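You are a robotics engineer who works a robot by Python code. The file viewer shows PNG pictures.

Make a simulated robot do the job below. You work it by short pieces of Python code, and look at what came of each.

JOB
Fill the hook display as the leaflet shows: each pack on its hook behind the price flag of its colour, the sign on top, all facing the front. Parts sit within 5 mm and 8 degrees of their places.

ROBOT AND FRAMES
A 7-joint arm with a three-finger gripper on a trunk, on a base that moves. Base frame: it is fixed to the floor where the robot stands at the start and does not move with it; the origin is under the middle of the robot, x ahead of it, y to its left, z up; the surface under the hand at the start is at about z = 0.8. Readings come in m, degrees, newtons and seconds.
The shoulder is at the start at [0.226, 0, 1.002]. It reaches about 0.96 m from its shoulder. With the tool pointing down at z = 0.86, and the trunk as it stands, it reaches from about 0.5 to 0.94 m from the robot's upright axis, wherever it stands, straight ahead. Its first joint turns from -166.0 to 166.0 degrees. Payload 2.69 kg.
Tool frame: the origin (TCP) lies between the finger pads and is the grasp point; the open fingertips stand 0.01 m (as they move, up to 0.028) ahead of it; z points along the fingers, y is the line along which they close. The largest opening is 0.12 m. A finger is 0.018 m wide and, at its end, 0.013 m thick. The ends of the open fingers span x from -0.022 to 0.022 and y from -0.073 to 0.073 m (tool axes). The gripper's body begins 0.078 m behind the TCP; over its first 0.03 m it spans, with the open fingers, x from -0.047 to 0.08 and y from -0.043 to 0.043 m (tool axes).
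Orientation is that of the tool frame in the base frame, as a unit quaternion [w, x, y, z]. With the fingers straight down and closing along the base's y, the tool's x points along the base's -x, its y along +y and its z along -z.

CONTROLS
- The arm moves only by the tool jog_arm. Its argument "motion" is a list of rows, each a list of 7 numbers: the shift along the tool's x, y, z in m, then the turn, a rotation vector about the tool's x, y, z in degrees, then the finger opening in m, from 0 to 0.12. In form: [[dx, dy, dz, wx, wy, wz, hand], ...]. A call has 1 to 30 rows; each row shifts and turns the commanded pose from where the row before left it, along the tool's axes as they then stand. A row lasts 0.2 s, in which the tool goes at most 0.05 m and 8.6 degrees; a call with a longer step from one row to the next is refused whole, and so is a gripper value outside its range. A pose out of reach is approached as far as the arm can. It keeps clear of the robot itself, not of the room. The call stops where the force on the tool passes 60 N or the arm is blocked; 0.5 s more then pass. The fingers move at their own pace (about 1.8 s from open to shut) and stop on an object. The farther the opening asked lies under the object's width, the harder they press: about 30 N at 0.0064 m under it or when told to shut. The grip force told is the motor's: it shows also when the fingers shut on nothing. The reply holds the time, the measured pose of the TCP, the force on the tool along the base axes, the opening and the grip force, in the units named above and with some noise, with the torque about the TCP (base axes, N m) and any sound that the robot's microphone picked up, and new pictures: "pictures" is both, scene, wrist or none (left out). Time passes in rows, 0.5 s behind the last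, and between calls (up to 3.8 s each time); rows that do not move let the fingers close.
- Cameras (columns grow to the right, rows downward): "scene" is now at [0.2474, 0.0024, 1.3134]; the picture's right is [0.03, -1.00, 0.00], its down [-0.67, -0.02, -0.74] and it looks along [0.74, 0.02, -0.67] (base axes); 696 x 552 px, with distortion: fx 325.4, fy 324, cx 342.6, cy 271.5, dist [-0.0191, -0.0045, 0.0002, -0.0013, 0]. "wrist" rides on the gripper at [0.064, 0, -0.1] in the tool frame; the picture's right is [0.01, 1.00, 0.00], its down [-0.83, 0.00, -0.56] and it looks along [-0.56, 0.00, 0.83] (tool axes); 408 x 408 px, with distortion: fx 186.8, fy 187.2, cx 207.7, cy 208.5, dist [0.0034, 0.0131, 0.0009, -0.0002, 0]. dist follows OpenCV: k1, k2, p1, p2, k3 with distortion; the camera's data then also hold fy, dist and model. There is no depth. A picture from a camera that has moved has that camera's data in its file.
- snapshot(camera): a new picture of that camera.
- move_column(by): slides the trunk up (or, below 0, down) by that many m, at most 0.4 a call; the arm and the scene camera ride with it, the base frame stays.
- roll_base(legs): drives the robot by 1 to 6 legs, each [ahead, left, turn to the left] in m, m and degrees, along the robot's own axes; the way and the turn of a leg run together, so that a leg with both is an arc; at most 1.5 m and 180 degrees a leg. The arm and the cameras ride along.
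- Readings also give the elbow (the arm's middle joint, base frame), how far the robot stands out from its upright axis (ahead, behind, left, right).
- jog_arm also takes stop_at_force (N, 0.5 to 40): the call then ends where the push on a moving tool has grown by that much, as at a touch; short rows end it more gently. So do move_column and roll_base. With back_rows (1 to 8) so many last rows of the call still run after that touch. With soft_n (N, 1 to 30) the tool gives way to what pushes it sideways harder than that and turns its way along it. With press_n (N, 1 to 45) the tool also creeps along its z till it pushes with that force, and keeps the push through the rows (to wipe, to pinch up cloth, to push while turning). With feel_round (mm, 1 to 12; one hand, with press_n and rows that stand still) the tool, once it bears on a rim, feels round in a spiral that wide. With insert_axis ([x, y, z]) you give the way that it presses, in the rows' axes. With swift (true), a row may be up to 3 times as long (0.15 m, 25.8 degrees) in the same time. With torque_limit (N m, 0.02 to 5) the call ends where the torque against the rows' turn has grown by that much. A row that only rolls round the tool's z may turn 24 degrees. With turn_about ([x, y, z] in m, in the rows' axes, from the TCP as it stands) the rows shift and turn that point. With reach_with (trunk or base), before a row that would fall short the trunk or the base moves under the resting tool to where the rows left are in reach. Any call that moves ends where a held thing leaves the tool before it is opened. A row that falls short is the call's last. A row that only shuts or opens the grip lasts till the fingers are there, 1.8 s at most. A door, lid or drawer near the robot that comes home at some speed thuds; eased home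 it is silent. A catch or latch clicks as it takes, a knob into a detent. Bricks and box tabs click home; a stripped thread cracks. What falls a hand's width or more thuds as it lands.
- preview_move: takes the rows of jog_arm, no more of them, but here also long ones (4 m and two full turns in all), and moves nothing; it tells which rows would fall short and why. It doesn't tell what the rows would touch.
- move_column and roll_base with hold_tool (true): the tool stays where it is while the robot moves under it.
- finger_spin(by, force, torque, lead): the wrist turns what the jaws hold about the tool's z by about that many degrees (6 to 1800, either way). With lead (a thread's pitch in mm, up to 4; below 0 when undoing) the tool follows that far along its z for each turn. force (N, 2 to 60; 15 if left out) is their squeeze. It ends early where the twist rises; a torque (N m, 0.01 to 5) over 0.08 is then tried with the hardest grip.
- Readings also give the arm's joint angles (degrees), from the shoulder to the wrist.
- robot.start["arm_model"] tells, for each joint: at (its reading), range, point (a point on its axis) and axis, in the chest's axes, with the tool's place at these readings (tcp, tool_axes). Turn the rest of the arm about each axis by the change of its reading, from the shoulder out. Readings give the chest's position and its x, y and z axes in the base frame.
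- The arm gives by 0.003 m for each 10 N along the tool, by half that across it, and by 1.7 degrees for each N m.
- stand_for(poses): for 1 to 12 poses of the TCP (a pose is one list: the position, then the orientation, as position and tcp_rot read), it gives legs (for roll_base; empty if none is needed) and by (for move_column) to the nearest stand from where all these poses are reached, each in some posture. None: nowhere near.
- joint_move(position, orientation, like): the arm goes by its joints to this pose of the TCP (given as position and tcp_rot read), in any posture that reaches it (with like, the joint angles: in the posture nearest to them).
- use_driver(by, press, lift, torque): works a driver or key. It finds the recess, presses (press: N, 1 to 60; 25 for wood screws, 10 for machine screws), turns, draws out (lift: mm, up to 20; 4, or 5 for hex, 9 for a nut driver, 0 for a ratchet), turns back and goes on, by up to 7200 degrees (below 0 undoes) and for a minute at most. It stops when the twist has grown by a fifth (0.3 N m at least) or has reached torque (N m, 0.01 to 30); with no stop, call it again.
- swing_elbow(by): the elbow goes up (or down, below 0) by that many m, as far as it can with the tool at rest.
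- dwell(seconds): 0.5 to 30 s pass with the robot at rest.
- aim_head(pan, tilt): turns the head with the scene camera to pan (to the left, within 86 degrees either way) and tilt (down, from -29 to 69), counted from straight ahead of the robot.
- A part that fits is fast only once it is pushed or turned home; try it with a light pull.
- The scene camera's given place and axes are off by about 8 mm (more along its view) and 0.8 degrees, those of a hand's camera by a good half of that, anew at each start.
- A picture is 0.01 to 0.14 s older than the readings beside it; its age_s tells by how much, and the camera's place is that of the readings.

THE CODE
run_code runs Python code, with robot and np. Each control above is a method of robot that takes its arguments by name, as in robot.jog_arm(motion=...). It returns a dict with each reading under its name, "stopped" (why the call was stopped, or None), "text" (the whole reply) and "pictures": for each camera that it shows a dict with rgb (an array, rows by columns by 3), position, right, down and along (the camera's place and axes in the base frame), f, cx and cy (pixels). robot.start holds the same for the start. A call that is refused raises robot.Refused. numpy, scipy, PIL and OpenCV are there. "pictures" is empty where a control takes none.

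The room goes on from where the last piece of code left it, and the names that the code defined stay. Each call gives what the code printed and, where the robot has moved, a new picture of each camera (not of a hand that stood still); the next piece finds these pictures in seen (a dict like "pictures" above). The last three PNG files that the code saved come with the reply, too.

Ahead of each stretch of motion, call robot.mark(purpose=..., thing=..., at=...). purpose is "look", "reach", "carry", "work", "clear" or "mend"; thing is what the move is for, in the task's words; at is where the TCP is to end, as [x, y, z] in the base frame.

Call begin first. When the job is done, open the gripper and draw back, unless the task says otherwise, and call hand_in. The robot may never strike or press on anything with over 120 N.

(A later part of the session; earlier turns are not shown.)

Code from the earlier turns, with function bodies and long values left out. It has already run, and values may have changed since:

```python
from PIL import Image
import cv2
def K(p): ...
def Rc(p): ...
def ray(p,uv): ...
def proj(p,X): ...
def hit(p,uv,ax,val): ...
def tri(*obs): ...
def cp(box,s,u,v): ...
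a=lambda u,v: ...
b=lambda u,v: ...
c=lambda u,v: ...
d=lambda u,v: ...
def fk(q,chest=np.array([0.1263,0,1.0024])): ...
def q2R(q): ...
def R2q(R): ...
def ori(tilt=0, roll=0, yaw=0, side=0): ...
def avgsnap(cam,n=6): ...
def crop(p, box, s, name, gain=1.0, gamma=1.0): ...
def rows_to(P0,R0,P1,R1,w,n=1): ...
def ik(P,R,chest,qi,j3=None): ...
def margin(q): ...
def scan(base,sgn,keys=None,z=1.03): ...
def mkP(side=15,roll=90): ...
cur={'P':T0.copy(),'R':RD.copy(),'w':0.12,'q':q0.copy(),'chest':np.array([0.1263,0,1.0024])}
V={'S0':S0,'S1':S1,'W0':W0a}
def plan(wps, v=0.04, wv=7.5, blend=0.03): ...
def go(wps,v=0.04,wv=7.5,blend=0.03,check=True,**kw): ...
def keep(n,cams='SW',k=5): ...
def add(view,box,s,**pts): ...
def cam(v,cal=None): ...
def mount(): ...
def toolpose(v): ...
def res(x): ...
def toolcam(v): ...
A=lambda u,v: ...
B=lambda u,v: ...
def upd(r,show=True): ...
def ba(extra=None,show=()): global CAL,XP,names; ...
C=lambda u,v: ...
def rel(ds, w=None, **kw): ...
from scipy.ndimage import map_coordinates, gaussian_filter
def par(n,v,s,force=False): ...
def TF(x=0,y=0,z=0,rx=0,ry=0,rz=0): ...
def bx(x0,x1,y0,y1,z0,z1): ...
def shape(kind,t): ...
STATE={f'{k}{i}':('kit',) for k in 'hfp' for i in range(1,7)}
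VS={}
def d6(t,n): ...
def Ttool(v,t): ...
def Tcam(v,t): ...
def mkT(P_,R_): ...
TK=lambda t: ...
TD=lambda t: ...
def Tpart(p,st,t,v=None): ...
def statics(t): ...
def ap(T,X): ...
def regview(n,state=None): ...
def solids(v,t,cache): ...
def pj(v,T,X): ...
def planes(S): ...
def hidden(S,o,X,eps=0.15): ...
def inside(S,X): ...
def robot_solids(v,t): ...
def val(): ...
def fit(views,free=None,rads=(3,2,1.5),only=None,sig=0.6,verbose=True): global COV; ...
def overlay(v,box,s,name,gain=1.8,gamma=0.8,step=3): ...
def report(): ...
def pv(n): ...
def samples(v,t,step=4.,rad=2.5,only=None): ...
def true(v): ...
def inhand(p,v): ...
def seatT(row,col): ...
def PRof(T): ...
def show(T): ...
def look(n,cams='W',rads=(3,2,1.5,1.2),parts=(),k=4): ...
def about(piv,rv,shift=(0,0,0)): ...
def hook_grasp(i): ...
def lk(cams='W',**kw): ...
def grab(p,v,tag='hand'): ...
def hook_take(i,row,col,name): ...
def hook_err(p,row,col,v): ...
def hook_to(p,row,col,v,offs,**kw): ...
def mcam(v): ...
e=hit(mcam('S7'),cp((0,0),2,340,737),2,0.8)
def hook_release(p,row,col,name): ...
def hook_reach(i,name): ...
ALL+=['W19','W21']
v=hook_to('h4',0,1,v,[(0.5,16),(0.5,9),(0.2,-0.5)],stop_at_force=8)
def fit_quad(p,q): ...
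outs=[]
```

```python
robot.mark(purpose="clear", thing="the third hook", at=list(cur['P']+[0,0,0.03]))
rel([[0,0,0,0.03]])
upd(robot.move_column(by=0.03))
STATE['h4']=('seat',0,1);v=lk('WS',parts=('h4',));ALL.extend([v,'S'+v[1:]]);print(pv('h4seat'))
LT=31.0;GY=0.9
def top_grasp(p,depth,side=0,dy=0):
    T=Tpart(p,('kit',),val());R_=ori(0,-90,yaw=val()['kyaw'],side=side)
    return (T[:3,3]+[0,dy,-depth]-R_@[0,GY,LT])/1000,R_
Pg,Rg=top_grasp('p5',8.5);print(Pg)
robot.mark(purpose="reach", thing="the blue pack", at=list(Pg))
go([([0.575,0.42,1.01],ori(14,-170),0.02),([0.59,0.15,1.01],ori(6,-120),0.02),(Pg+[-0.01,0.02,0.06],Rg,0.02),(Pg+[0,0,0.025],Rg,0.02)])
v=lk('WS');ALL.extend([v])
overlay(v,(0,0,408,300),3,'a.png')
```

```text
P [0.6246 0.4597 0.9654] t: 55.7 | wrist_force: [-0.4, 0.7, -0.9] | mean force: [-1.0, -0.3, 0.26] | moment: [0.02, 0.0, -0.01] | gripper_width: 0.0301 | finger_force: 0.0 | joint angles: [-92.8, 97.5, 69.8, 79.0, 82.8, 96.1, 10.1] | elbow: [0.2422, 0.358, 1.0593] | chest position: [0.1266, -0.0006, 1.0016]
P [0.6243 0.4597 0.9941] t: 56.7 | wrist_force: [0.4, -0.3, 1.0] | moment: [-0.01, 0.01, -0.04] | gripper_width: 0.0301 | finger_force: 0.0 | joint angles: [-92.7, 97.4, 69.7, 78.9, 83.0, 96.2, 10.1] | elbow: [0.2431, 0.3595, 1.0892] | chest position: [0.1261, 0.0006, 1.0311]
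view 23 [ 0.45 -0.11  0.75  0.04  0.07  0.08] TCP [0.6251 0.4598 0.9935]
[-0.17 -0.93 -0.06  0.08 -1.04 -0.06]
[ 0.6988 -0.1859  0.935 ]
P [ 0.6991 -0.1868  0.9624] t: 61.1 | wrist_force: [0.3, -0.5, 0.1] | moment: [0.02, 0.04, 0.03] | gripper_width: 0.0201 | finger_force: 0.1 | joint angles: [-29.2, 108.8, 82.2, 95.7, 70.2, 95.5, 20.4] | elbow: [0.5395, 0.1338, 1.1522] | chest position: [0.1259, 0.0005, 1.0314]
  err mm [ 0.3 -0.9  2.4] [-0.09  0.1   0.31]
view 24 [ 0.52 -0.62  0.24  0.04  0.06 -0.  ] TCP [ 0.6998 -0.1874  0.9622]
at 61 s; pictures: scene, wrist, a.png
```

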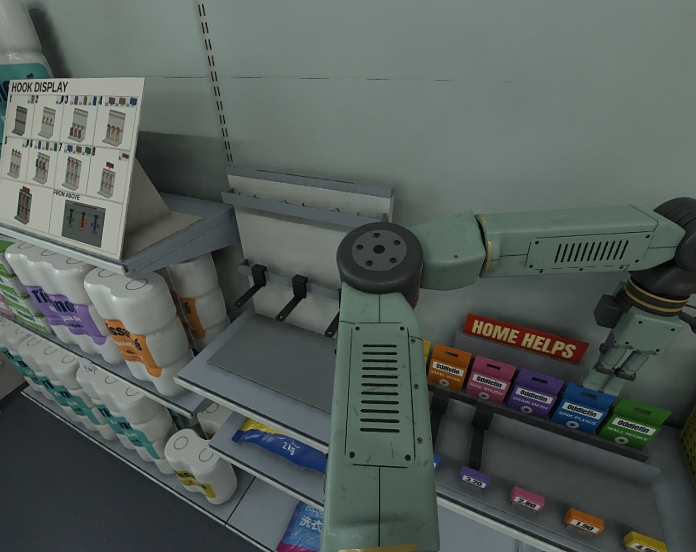

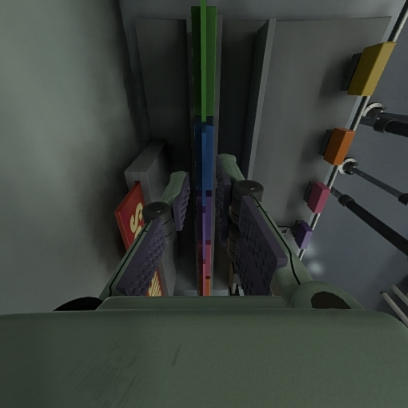

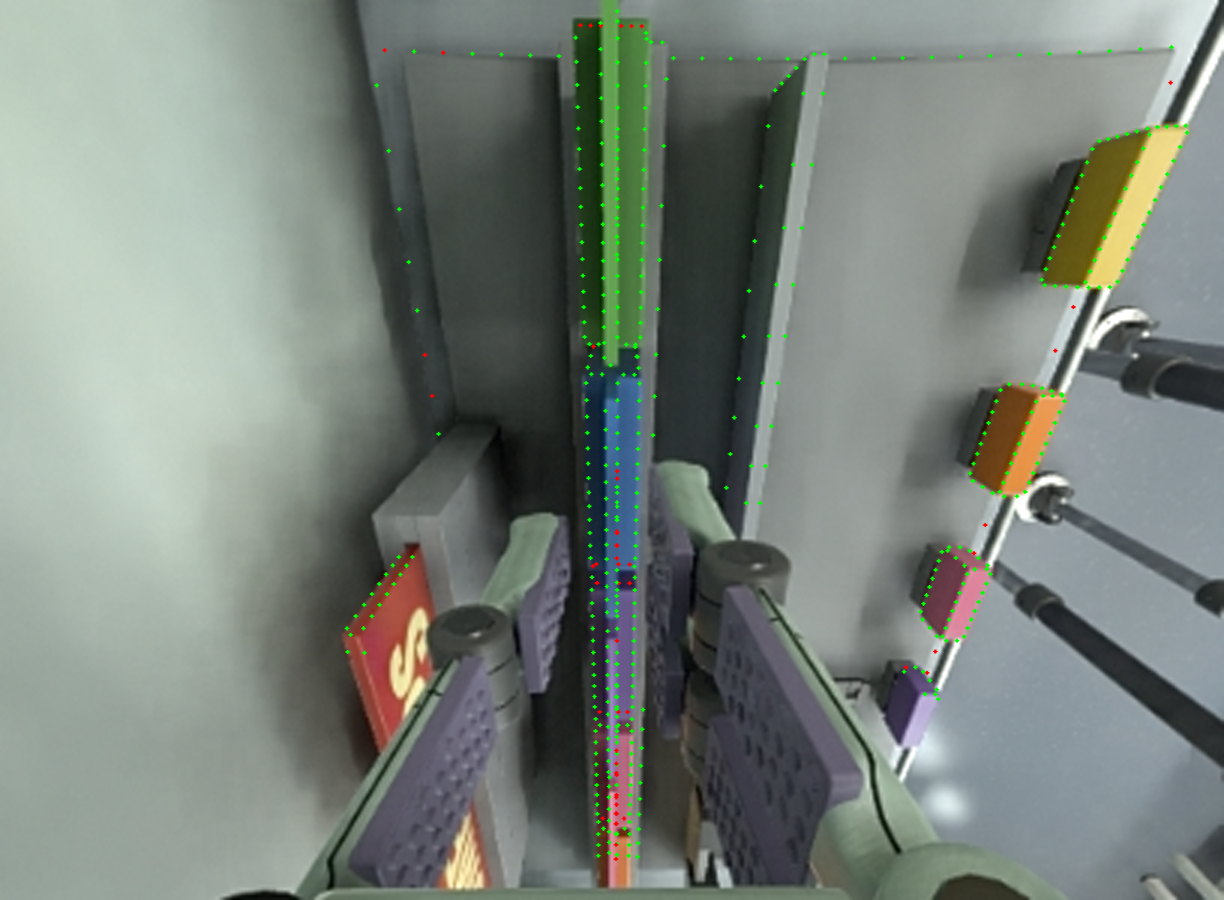

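```python
ALL+=['S24'];fit(ALL,rads=(1.5,1.2),verbose=False);report()
def marks(v,box,s,name,pts,gain=2.0,gamma=0.8):
    im=np.ascontiguousarray(crop(V[v],box,s,None,gain,gamma))
    for u in pj(v,Tcam(v,val()),np.array(pts,float)):
        q=(u-box[:2]+.5)*s-.5;cv2.drawMarker(im,(int(round(q[0])),int(round(q[1]))),(255,0,0),cv2.MARKER_CROSS,9,1)
    if name: Image.fromarray(im).save(name)
    return im
def tipsT(v,L=31): return ap(Ttool(v,val()),np.array([[x,GY+V['W'+v[1:]]['w']*500+y,L] for x in (-22,-4,4,22) for y in (0,13)]))
def slotpts(p,v):
    t=val();return ap(Tpart(p,VS[v][p],t,v),np.array([[-t['pht']/2,y*t['psw']/2,z] for y in(-1,1) for z in (-t['ps0'],-t['ps0']-t['psh'])]+[[x*t['pht']/2,y*t['pw']/2,0] for y in(-1,1) for x in (-1,1)]))
marks('S24',(520,350,660,430),9,'a.png',np.r_[tipsT('S24'),slotpts('p5','S24'),slotpts('p4','S24'),slotpts('p6','S24')])
marks('W2',(40,0,160,175),7,'b.png',np.r_[slotpts('p5','W2'),slotpts('p4','W2')])
marks('S2',(370,280,440,335),14,'c.png',tipsT('S2'))
```

```text
kx=636.96(0.27), ky=-75.35(0.26), kyaw=0.52(0.04), tz=801.36(0.54), tx0=-126.79(0.15), tw=455.68(0.31), rt=5.60(0.04), krw=439.66(0.34), krz=845.63(0.53), kp=74.11(0.09), hw=27.64(0.04), hd=19.06(0.03), ht=9.30(0.12), hp=8.67(0.05), hph=43.36(0.15), hbz=40.17(0.09), hbt=3.41(0.07), hbw=17.79(0.04), hbl=79.62(0.09), hox=69.89(0.09), hos=6.84(0.09), htw=11.38(0.28), htg=4.00(0.22), htl=12.60(0.98), hgap=9.50(0.17), fx=-107.17(0.22), fz=837.46(0.53), ft=10.68(0.06), fw=39.55(0.10), fh=23.08(0.13), px=59.89(0.23), pw=65.83(0.09), pt=16.84(0.11), pz=912.67(0.54), phh=37.61(0.14), pht=3.12(0.08), ps0=9.29(0.18), psh=9.78(0.23), psw=23.98(0.29), wx=42.90(0.08), wt=6.86(0.07), wz=816.97(0.55), ww=456.08(0.41), sx=121.15(0.60), sz=953.65(0.60), sw=199.26(0.38), st=3.99(0.21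), sh=60.00(0.01), shz=908.00(4.00), shx=-9.00(3.00), shw=214.00(6.00), dx=726.64(0.35), dy=355.51(0.31), dyaw=0.53(0.04), dw=337.75(0.28), dpl=176.86(0.18), dpz=802.75(0.56), dbt=20.53(0.63), dtz=1179.04(0.63), dcz=14.00(2.00), rx=-30.42(0.09), rw=329.58(0.31), rbw=5.72(0.06), rh=22.37(0.14), rz0=970.37(0.53), rz1=1140.70(0.59), dp=105.03(0.12), lg=14.77(0.09), lt=2.06(0.08), lh=4.78(0.16), lf=3.18(0.10), slw=204.00(3.00), slt=4.66(1.32), cW0=3.80(0.24), cW1=1.99(0.32), cW2=-0.56(0.48), cW3=0.06(0.04), cW4=0.29(0.03), cW5=0.25(0.04), cS0=-2.69(0.54), cS1=1.68(0.74), cS2=-9.17(0.56), cS3=-0.64(0.07), cS4=-0.16(0.06), cS5=0.48(0.05)
at 61 s; pictures: a.png, b.png, c.png
```

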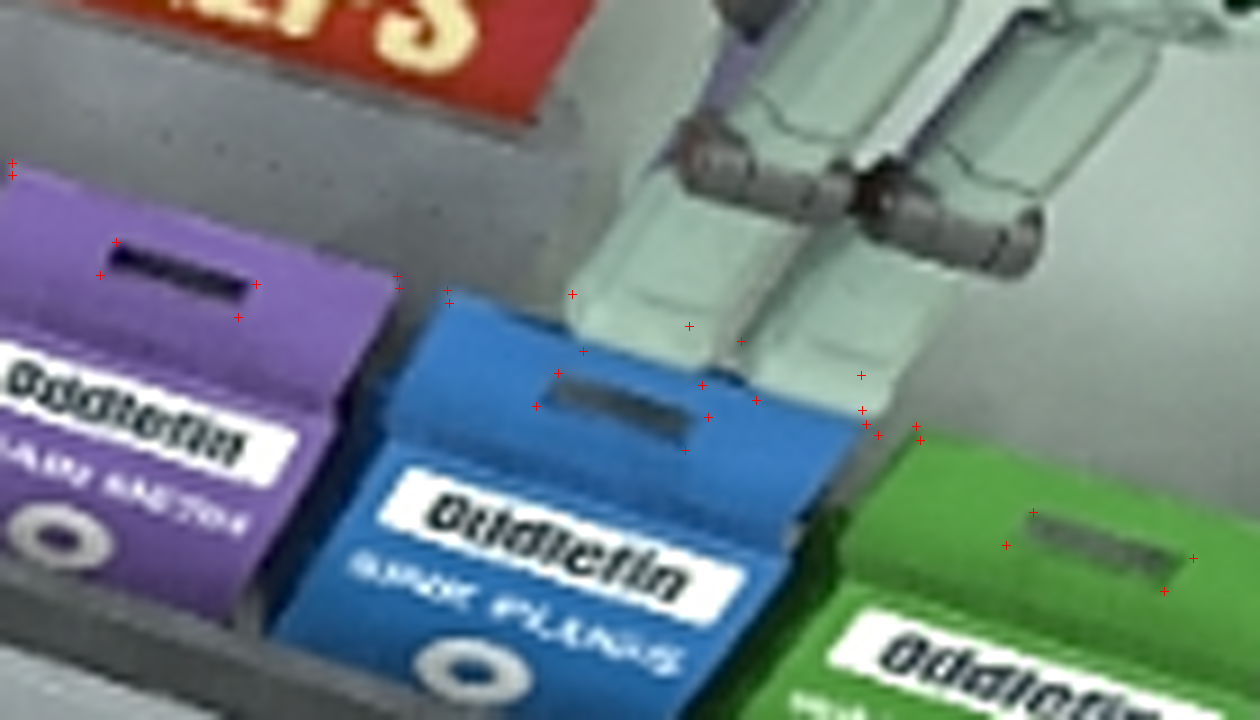

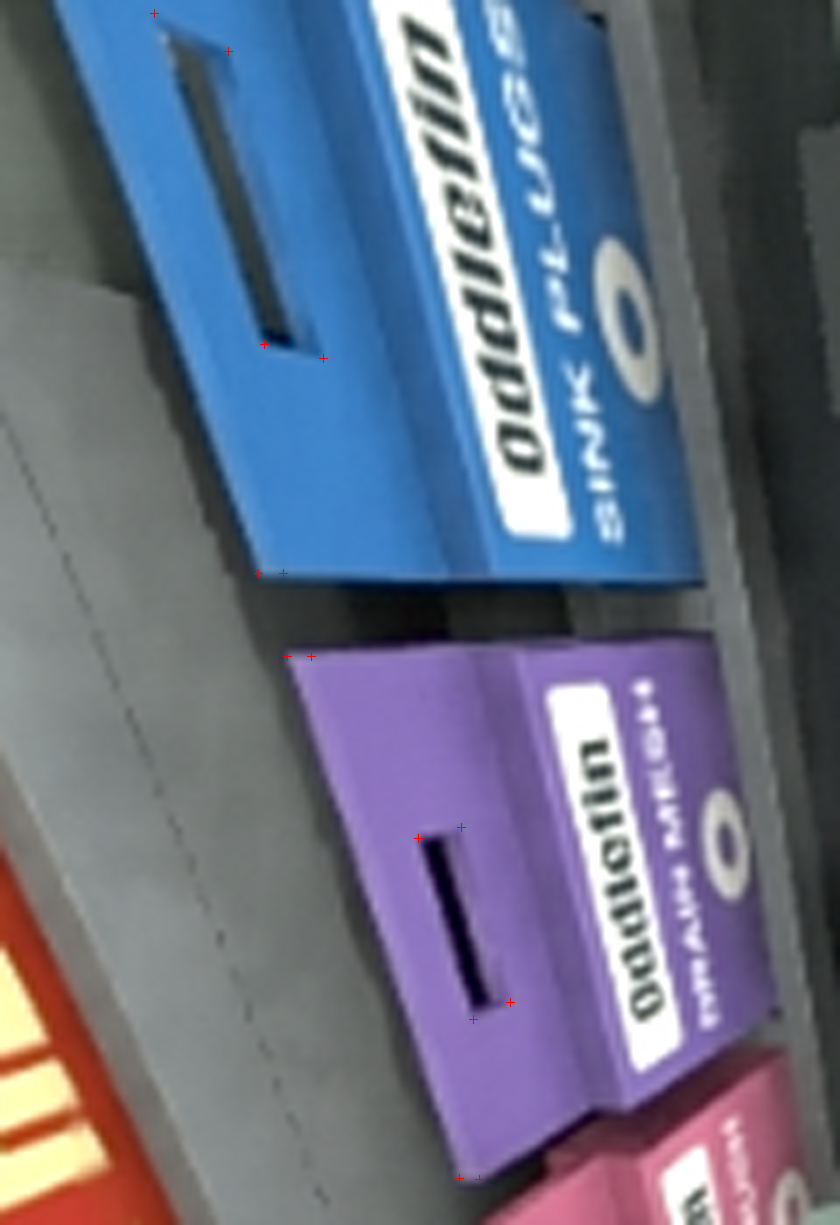

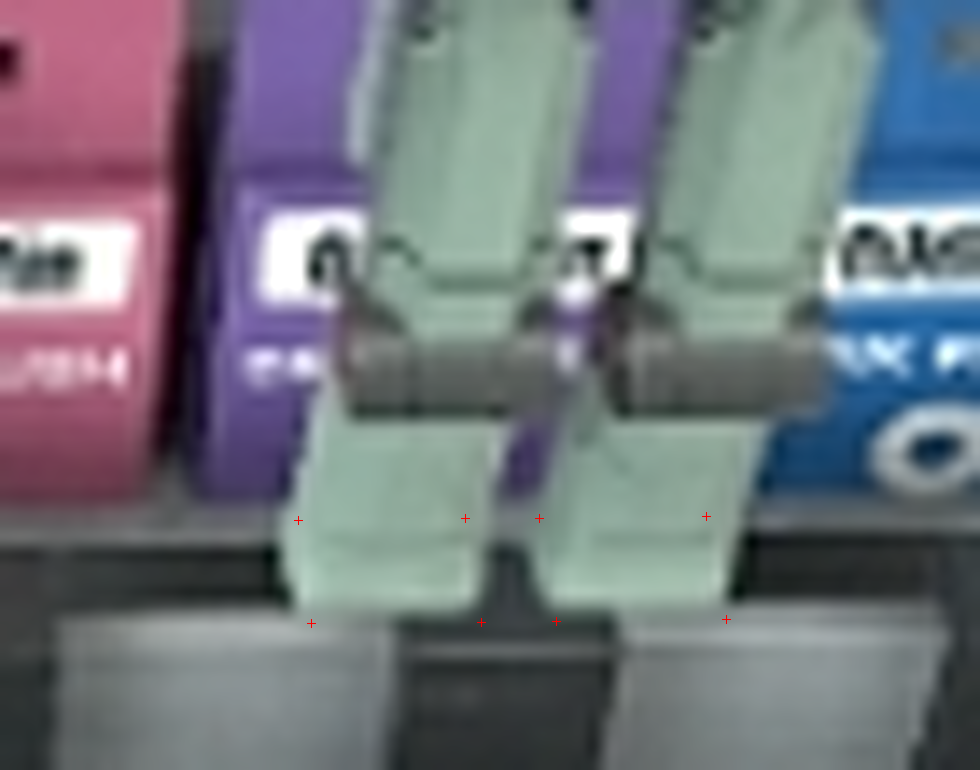

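```python
LT=30.5
def top_take(p,depth,wopen,wshut=0.0,**kw):
    Pg,Rg=top_grasp(p,depth,**kw)
    rows=plan([(Pg,Rg,wopen)],v=0.012)+[[0,0,0,0,0,0,wshut]]*2
    upd(robot.jog_arm(motion=rows));cur['w']=wshut
    v=lk();grab(p,v);print('in tool',STATE[p][1][:3,3]);return v
true('W24');v=top_take('p5',8.5,0.016)
overlay(v,(104,0,304,300),4,'a.png')
robot.mark(purpose="carry", thing="the blue pack, onto the lower left hook", at=[0.651,0.46,0.972])
go([(cur['P']+[0,0,0.04],None,None)],v=0.015)
v=lk('WS');print(pv('p5hand'))
overlay(v,(104,0,304,300),4,'b.png');marks('S'+v[1:],(540,330,680,430),8,'c.png',np.r_[tipsT('S'+v[1:]),slotpts('p5','S'+v[1:])])
```

```text
P [ 0.6998 -0.1845  0.9343] t: 63.2 | wrist_force: [-0.5, -0.4, 0.5] | mean force: [-0.27, 0.6, 0.34] | moment: [-0.03, -0.02, 0.01] | gripper_width: 0.0032 | finger_force: 27.4 | joint angles: [-29.4, 106.9, 84.2, 97.5, 72.3, 93.4, 20.2] | elbow: [0.5435, 0.1388, 1.1392] | chest position: [0.126, 0.0005, 1.0314]
view 25 [ 1.75 -0.36 -0.09 -0.07  0.23 -0.07] TCP [ 0.7001 -0.1867  0.9344]
in tool [-1.1387  2.1781 21.713 ]
P [ 0.7003 -0.1864  0.9739] t: 64.4 | wrist_force: [-0.1, -0.2, 1.0] | moment: [0.01, 0.02, 0.02] | gripper_width: 0.0032 | finger_force: 27.1 | joint angles: [-28.8, 109.7, 81.3, 94.6, 69.4, 96.6, 21.3] | elbow: [0.5365, 0.131, 1.1533] | chest position: [0.126, 0.0004, 1.0314]
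  err mm [ 0.3  0.3 -0.5] 
view 26 [ 1.12 -0.06 -0.47 -0.09  0.19 -0.03] TCP [ 0.7002 -0.1879  0.9744]
[ 1.31  0.13  0.32 -0.11  0.22  0.07]
at 64 s; pictures: scene, wrist, a.png, b.png, c.png
```

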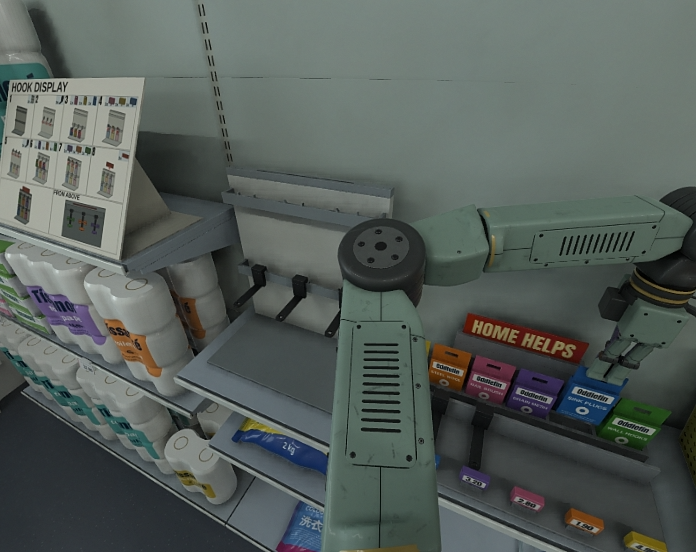

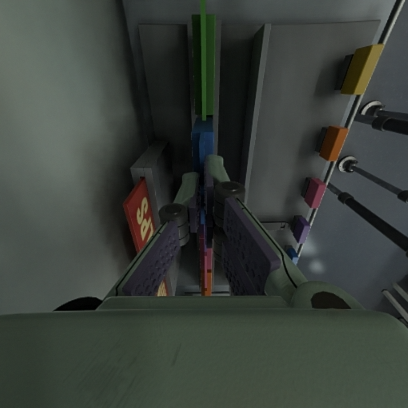

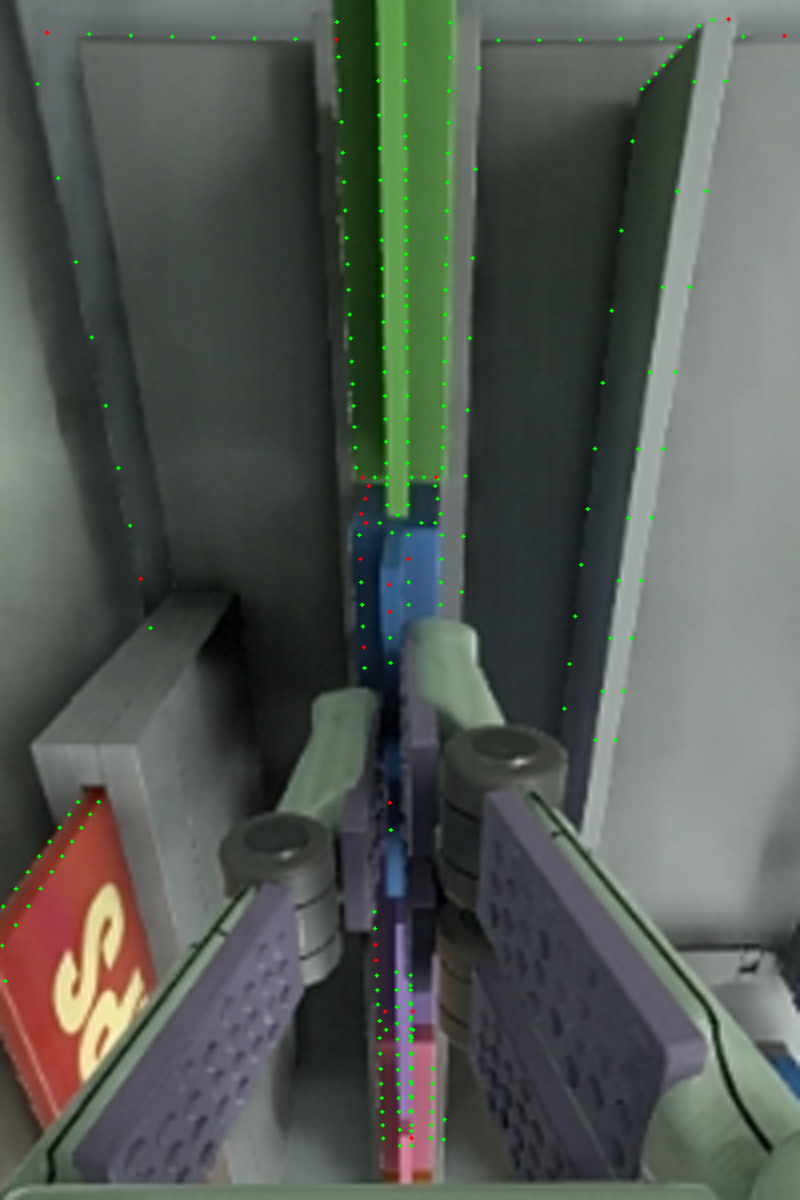

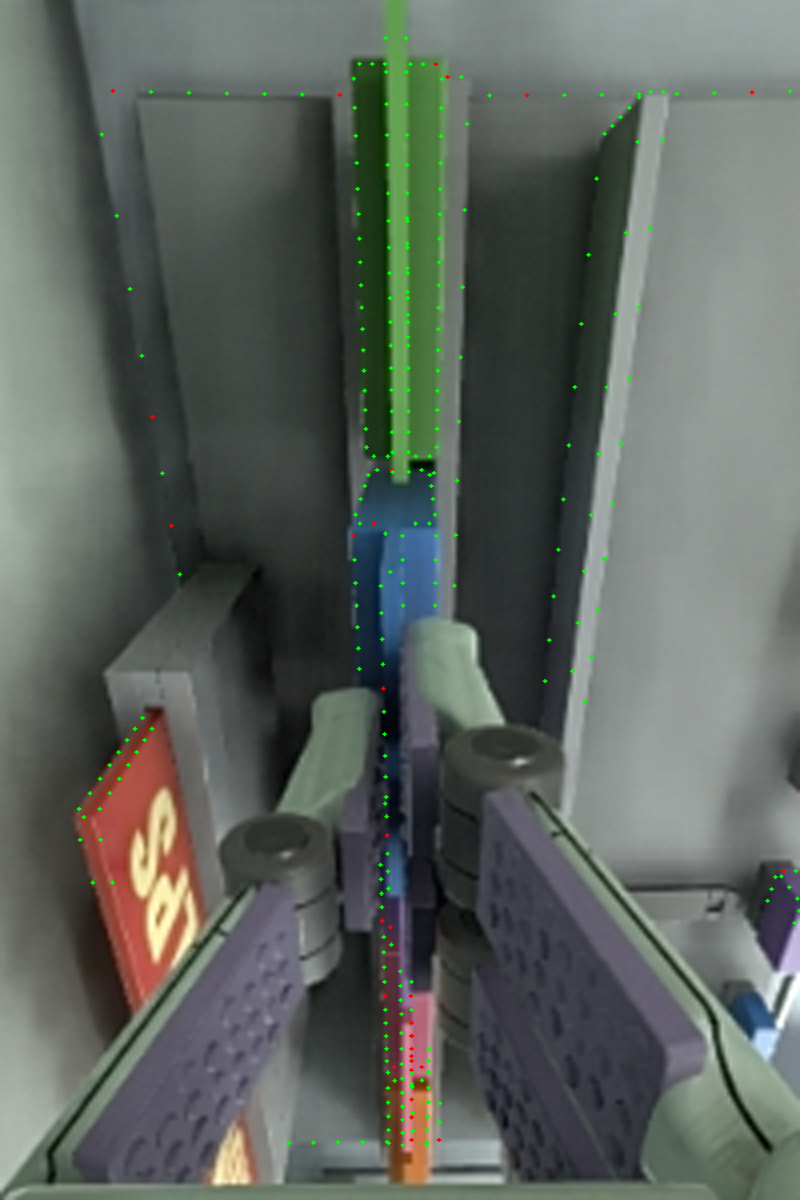

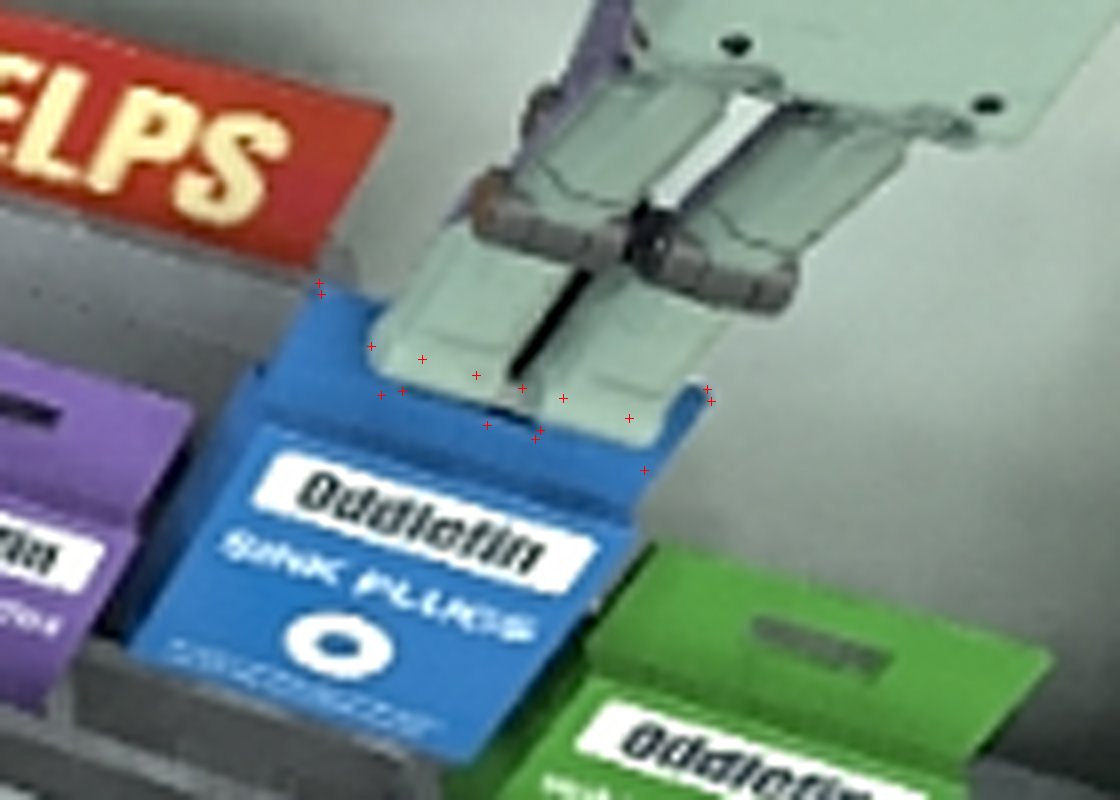

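```python
SLOTC=14.5
def hookT(h): return Tpart(h,STATE[h],val())
def barT(h,x):
    t=val();c_=ap(hookT(h),np.array([x,0,-t['hbz']-t['hbt']/2]));return TF(*c_,rz=t['dyaw'])
def pack_pose(p,h,v,x,dz=0,tilt=4,dy=0): return PRof(barT(h,x)@TF(0,dy,dz,ry=-tilt)@TF(z=SLOTC)@np.linalg.inv(inhand(p,v)))
def pack_err(p,h,v):
    t=val();return show(np.linalg.inv(hookT(h)@TF(z=-t['hbz']-t['hbt']/2))@Tpart(p,STATE[p],t,v)@TF(z=-SLOTC))
Pt,Rt=pack_pose('p5','h4',v,-100);print(Pt)
P0=cur['P'].copy()
go([([P0[0]-0.03,P0[1],1.012],None,None),([0.62,P0[1]+0.03,1.02],Rt,None),([0.57,0.16,1.015],Rt,None),([0.565,Pt[1]-0.03,Pt[2]+0.005],Rt,None),(Pt,Rt,None)],v=0.035)
v=lk('WS');print(pack_err('p5','h4',v),pv('p5hand'))
overlay(v,(0,0,408,300),3,'a.png');overlay('S'+v[1:],(160,220,320,360),7,'b.png')
```

```text
[0.5847 0.4572 0.9718]
P [0.5832 0.4603 0.9744] t: 69.4 | wrist_force: [0.2, -0.7, -0.4] | moment: [0.0, 0.0, 0.04] | gripper_width: 0.0032 | finger_force: 27.2 | joint angles: [-94.6, 102.8, 78.5, 79.8, 78.4, 99.4, 101.8] | elbow: [0.2356, 0.3522, 1.1213] | chest position: [0.1253, 0.0004, 1.0331]
  err mm [-1.5  3.   2.6] [0.25 0.15 0.01]
view 27 [ 1.06  0.3   0.66 -0.16  0.21  0.12] TCP [0.5827 0.4588 0.9737]
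[-102.11    1.82    2.1    -0.09   -3.1    -0.15] [ 1.26  0.32  0.5  -0.18 -0.2  -0.01]
at 69 s; pictures: scene, wrist, a.png, b.png
```

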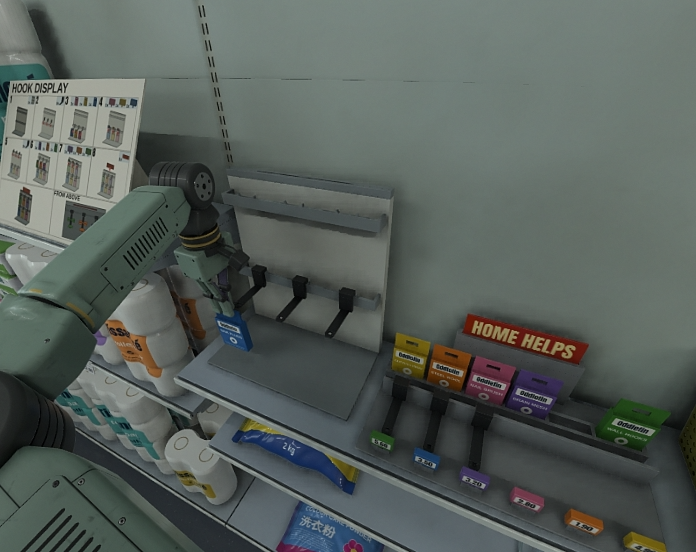

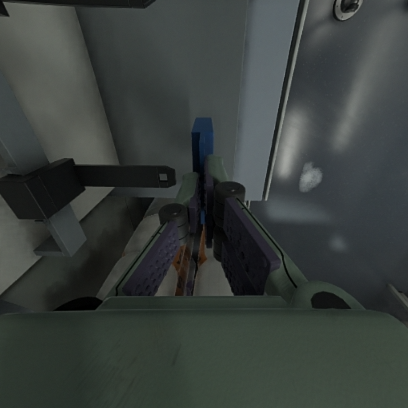

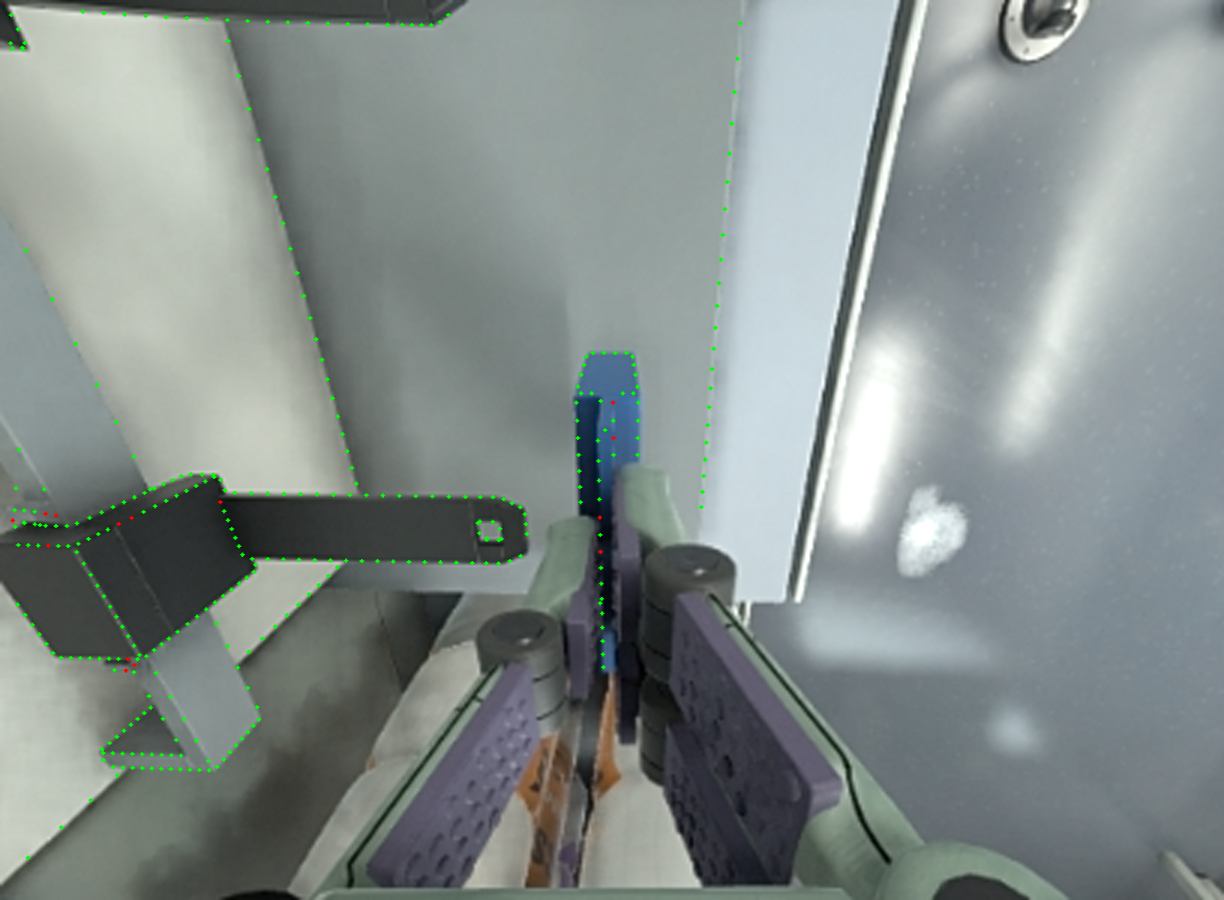

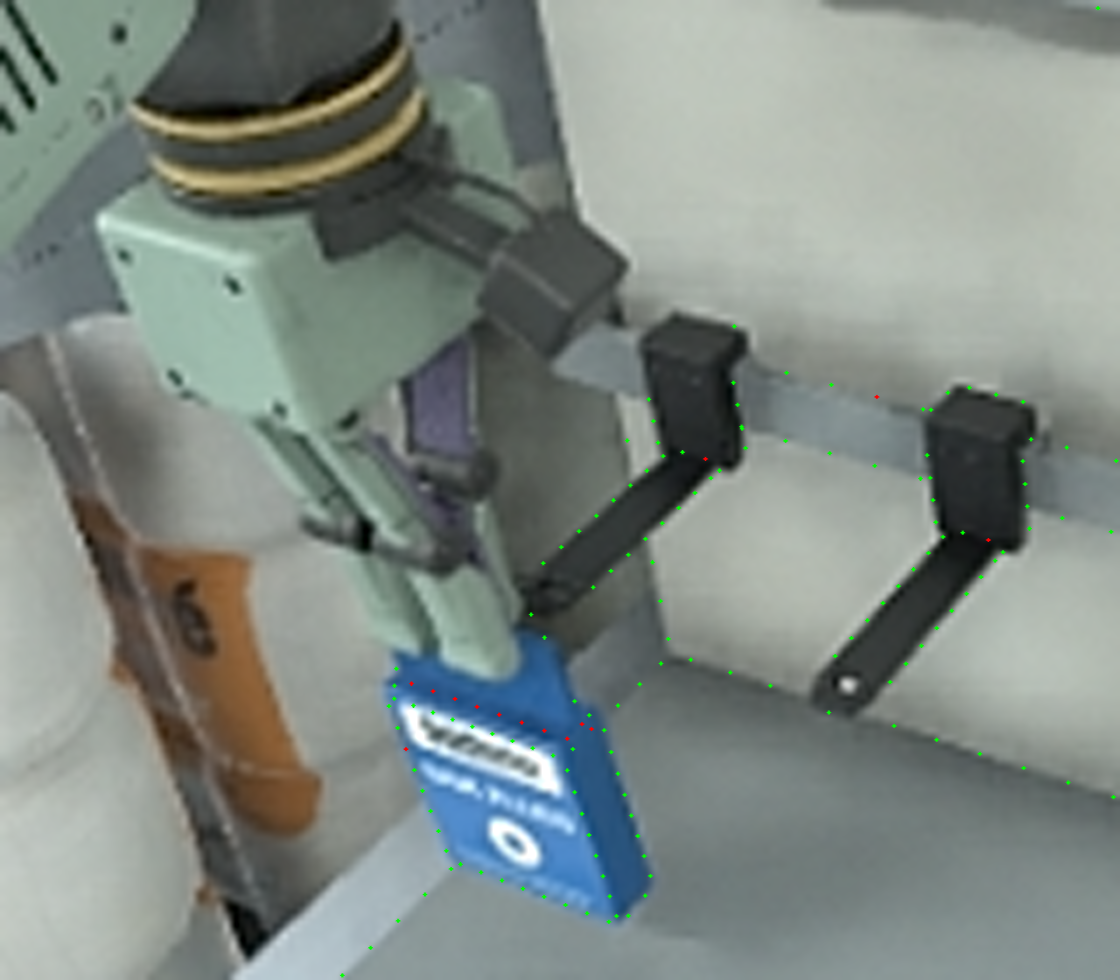

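```python
par('pH',111,3)
_shape0=shape
def shape(kind,t):
    s=_shape0(kind,t)
    if kind=='p': s[0][0::2,2]=-t['pH']
    return s
ALL+=['W26','W27','S27'];fit(ALL,rads=(1.5,1.2),verbose=False);report();print(pv('W26'),pv('W27'))
print(pack_err('p5','h4',v))
def thread(p,h,v,tilt=4):
    true(v);go([pack_pose(p,h,v,-93,tilt=tilt)+(None,),pack_pose(p,h,v,-35,tilt=tilt)+(None,)],v=0.005,blend=0.001,stop_at_force=3)
    v=lk();print(pack_err(p,h,v));return v
v=thread('p5','h4',v)
overlay(v,(0,0,408,300),3,'a.png')
```

```text
kx=637.18(0.24), ky=-75.17(0.23), kyaw=0.50(0.03), tz=801.43(0.51), tx0=-126.77(0.14), tw=455.53(0.29), rt=5.60(0.04), krw=439.59(0.32), krz=845.67(0.50), kp=74.10(0.09), hw=27.65(0.04), hd=19.07(0.03), ht=9.27(0.11), hp=8.66(0.05), hph=43.38(0.14), hbz=40.14(0.08), hbt=3.41(0.07), hbw=17.78(0.04), hbl=79.61(0.09), hox=69.90(0.08), hos=6.86(0.09), htw=11.43(0.27), htg=4.00(0.22), htl=12.60(0.98), hgap=9.49(0.17), fx=-107.15(0.22), fz=837.47(0.50), ft=10.68(0.06), fw=39.53(0.09), fh=23.08(0.12), px=59.88(0.22), pw=65.85(0.09), pt=16.95(0.09), pz=912.66(0.51), phh=37.54(0.13), pht=3.16(0.06), ps0=9.23(0.17), psh=9.84(0.21), psw=24.00(0.29), wx=42.86(0.08), wt=6.85(0.07), wz=817.12(0.53), ww=455.97(0.39), sx=121.17(0.59), sz=953.62(0.57), sw=199.29(0.35), st=3.98(0.19), sh=60.00(0.01), shz=908.00(4.00), shx=-9.00(3.00), shw=214.00(6.00), dx=726.95(0.30), dy=355.72(0.27), dyaw=0.53(0.04), dw=338.01(0.26), dpl=176.65(0.16), dpz=802.61(0.53), dbt=20.46(0.61), dtz=1178.99(0.59), dcz=14.00(2.00), rx=-30.48(0.09), rw=329.60(0.28), rbw=5.72(0.06), rh=22.28(0.12), rz0=970.46(0.50), rz1=1140.72(0.55), dp=105.04(0.11), lg=14.73(0.09), lt=2.05(0.08), lh=4.70(0.15), lf=3.23(0.10), slw=204.00(3.00), slt=4.14(1.28), cW0=3.63(0.21), cW1=1.77(0.29), cW2=-0.68(0.45),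 cW3=0.09(0.04), cW4=0.31(0.03), cW5=0.28(0.04), cS0=-2.64(0.51), cS1=1.65(0.70), cS2=-8.95(0.53), cS3=-0.63(0.06), cS4=-0.17(0.05), cS5=0.49(0.05), pH=109.36(0.56)
[ 0.83 -0.11 -0.41 -0.08  0.14 -0.02] [ 0.67  0.14  0.54 -0.15  0.17  0.09]
[-102.19    2.45    2.28   -0.77   -2.76   -0.09]
P [0.6506 0.4578 0.9741] t: 72.7 | wrist_force: [-0.1, 0.3, -1.5] | moment: [0.0, 0.01, 0.01] | gripper_width: 0.0032 | finger_force: 27.1 | joint angles: [-83.6, 103.5, 81.0, 68.7, 80.2, 98.8, 101.9] | elbow: [0.301, 0.3451, 1.1222] | chest position: [0.1253, 0.0004, 1.0331]
  err mm [0.6 0.8 1.3] [ 0.22 -0.24  0.27]
view 28 [ 0.9  -0.06 -0.13 -0.13  0.09  0.02] TCP [0.6505 0.4567 0.9742]
[-34.49  -0.71   1.29   0.33  -3.15   0.28]
at 73 s; pictures: scene, wrist, a.png
```

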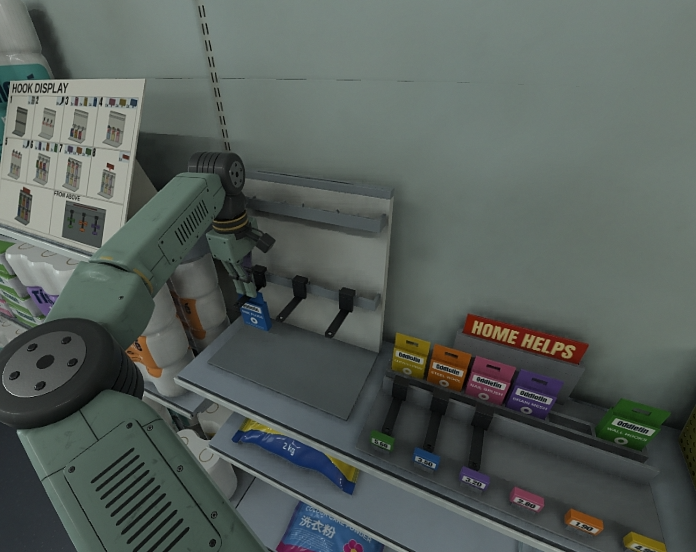

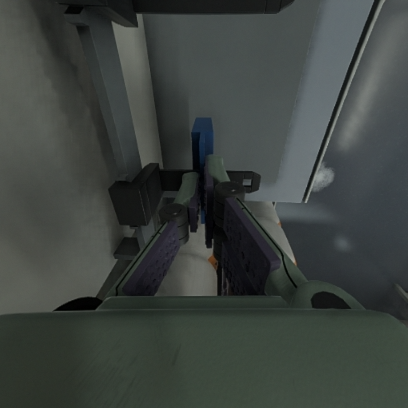

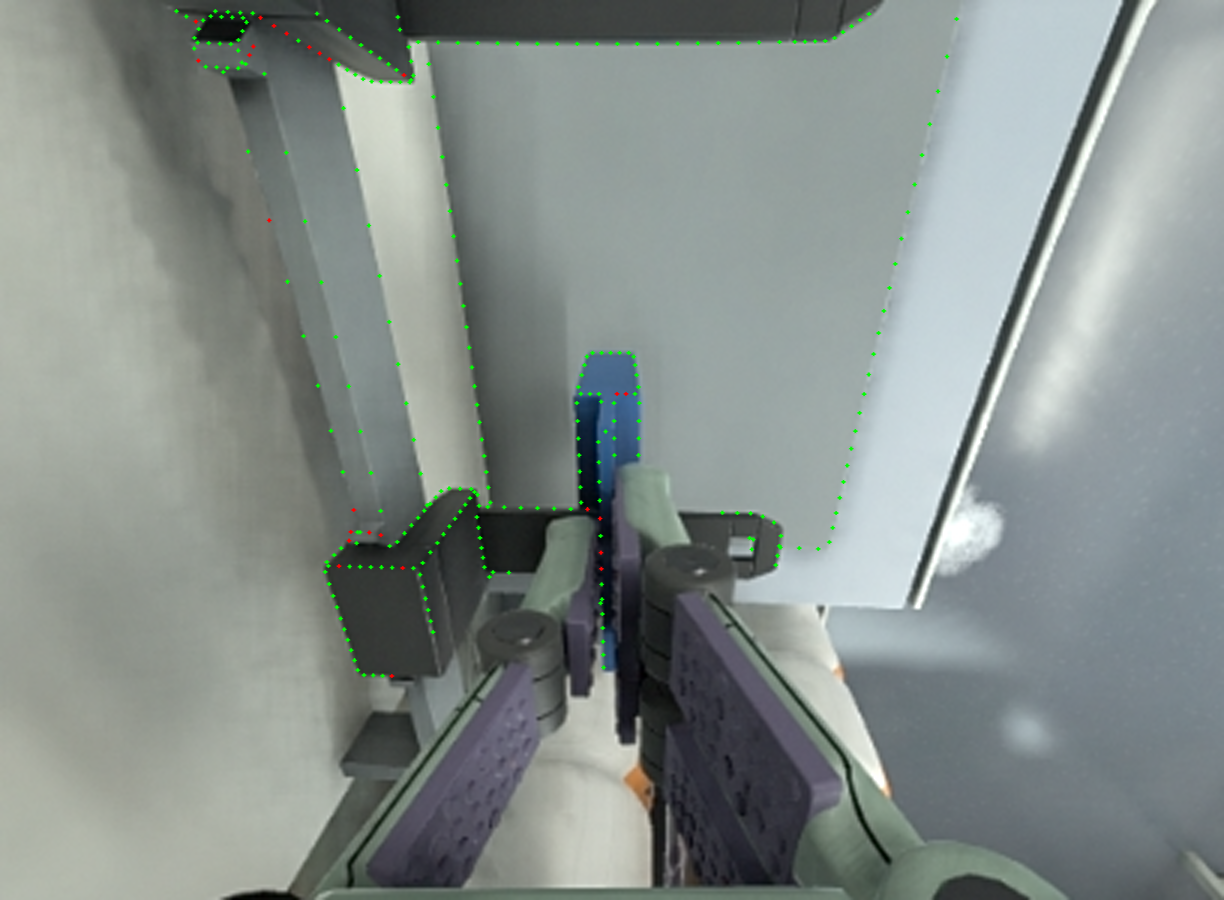

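```python
def pack_release(p,h,v,name,tilt=2):
    true(v);Pt,Rt=pack_pose(p,h,v,-35,dz=-2.8,tilt=tilt)
    go([(Pt,Rt,None)],v=0.002,wv=1,stop_at_force=2.5)
    robot.mark(purpose="clear", thing=name, at=list(Pt+[-0.01,0,0.022]))
    rel([[0,0,0,0.014],[0,0,0.006],[0,0,0.009],[-0.01,0,0.007]])
    STATE[p]=('free',barT(h,-35)@TF(z=SLOTC-3));v=lk('WS',parts=(p,));print(pack_err(p,h,v));return v
v=pack_release('p5','h4',v,"the blue pack")
overlay(v,(0,0,408,300),3,'a.png');overlay('S'+v[1:],(160,220,320,360),7,'b.png')
```

```text
P [0.6518 0.4579 0.9699] t: 73.9 | wrist_force: [-0.3, -0.3, 1.4] | moment: [-0.05, -0.03, -0.01] | gripper_width: 0.0032 | finger_force: 27.3 | joint angles: [-81.6, 103.6, 82.2, 66.0, 80.2, 100.6, 103.2] | elbow: [0.3105, 0.3413, 1.1251] | chest position: [0.1253, 0.0004, 1.0331]
  err mm [ 0.4  0.2 -0.3] [-0.07 -0.12 -0.2 ]
P [0.6405 0.4575 0.9911] t: 75.3 | wrist_force: [-0.7, -0.1, 0.2] | moment: [-0.03, -0.01, 0.02] | gripper_width: 0.014 | finger_force: 0.1 | joint angles: [-82.9, 105.2, 81.0, 66.4, 79.1, 102.2, 103.6] | elbow: [0.3023, 0.3356, 1.1329] | chest position: [0.1251, 0.0004, 1.0331]
view 29 [ 0.07 -0.3  -0.   -0.12 -0.04 -0.06] TCP [0.6406 0.4575 0.9911]
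[-34.35  -0.22  -2.76  -0.57  -0.16  -0.28]
at 75 s; pictures: scene, wrist, a.png, b.png
```

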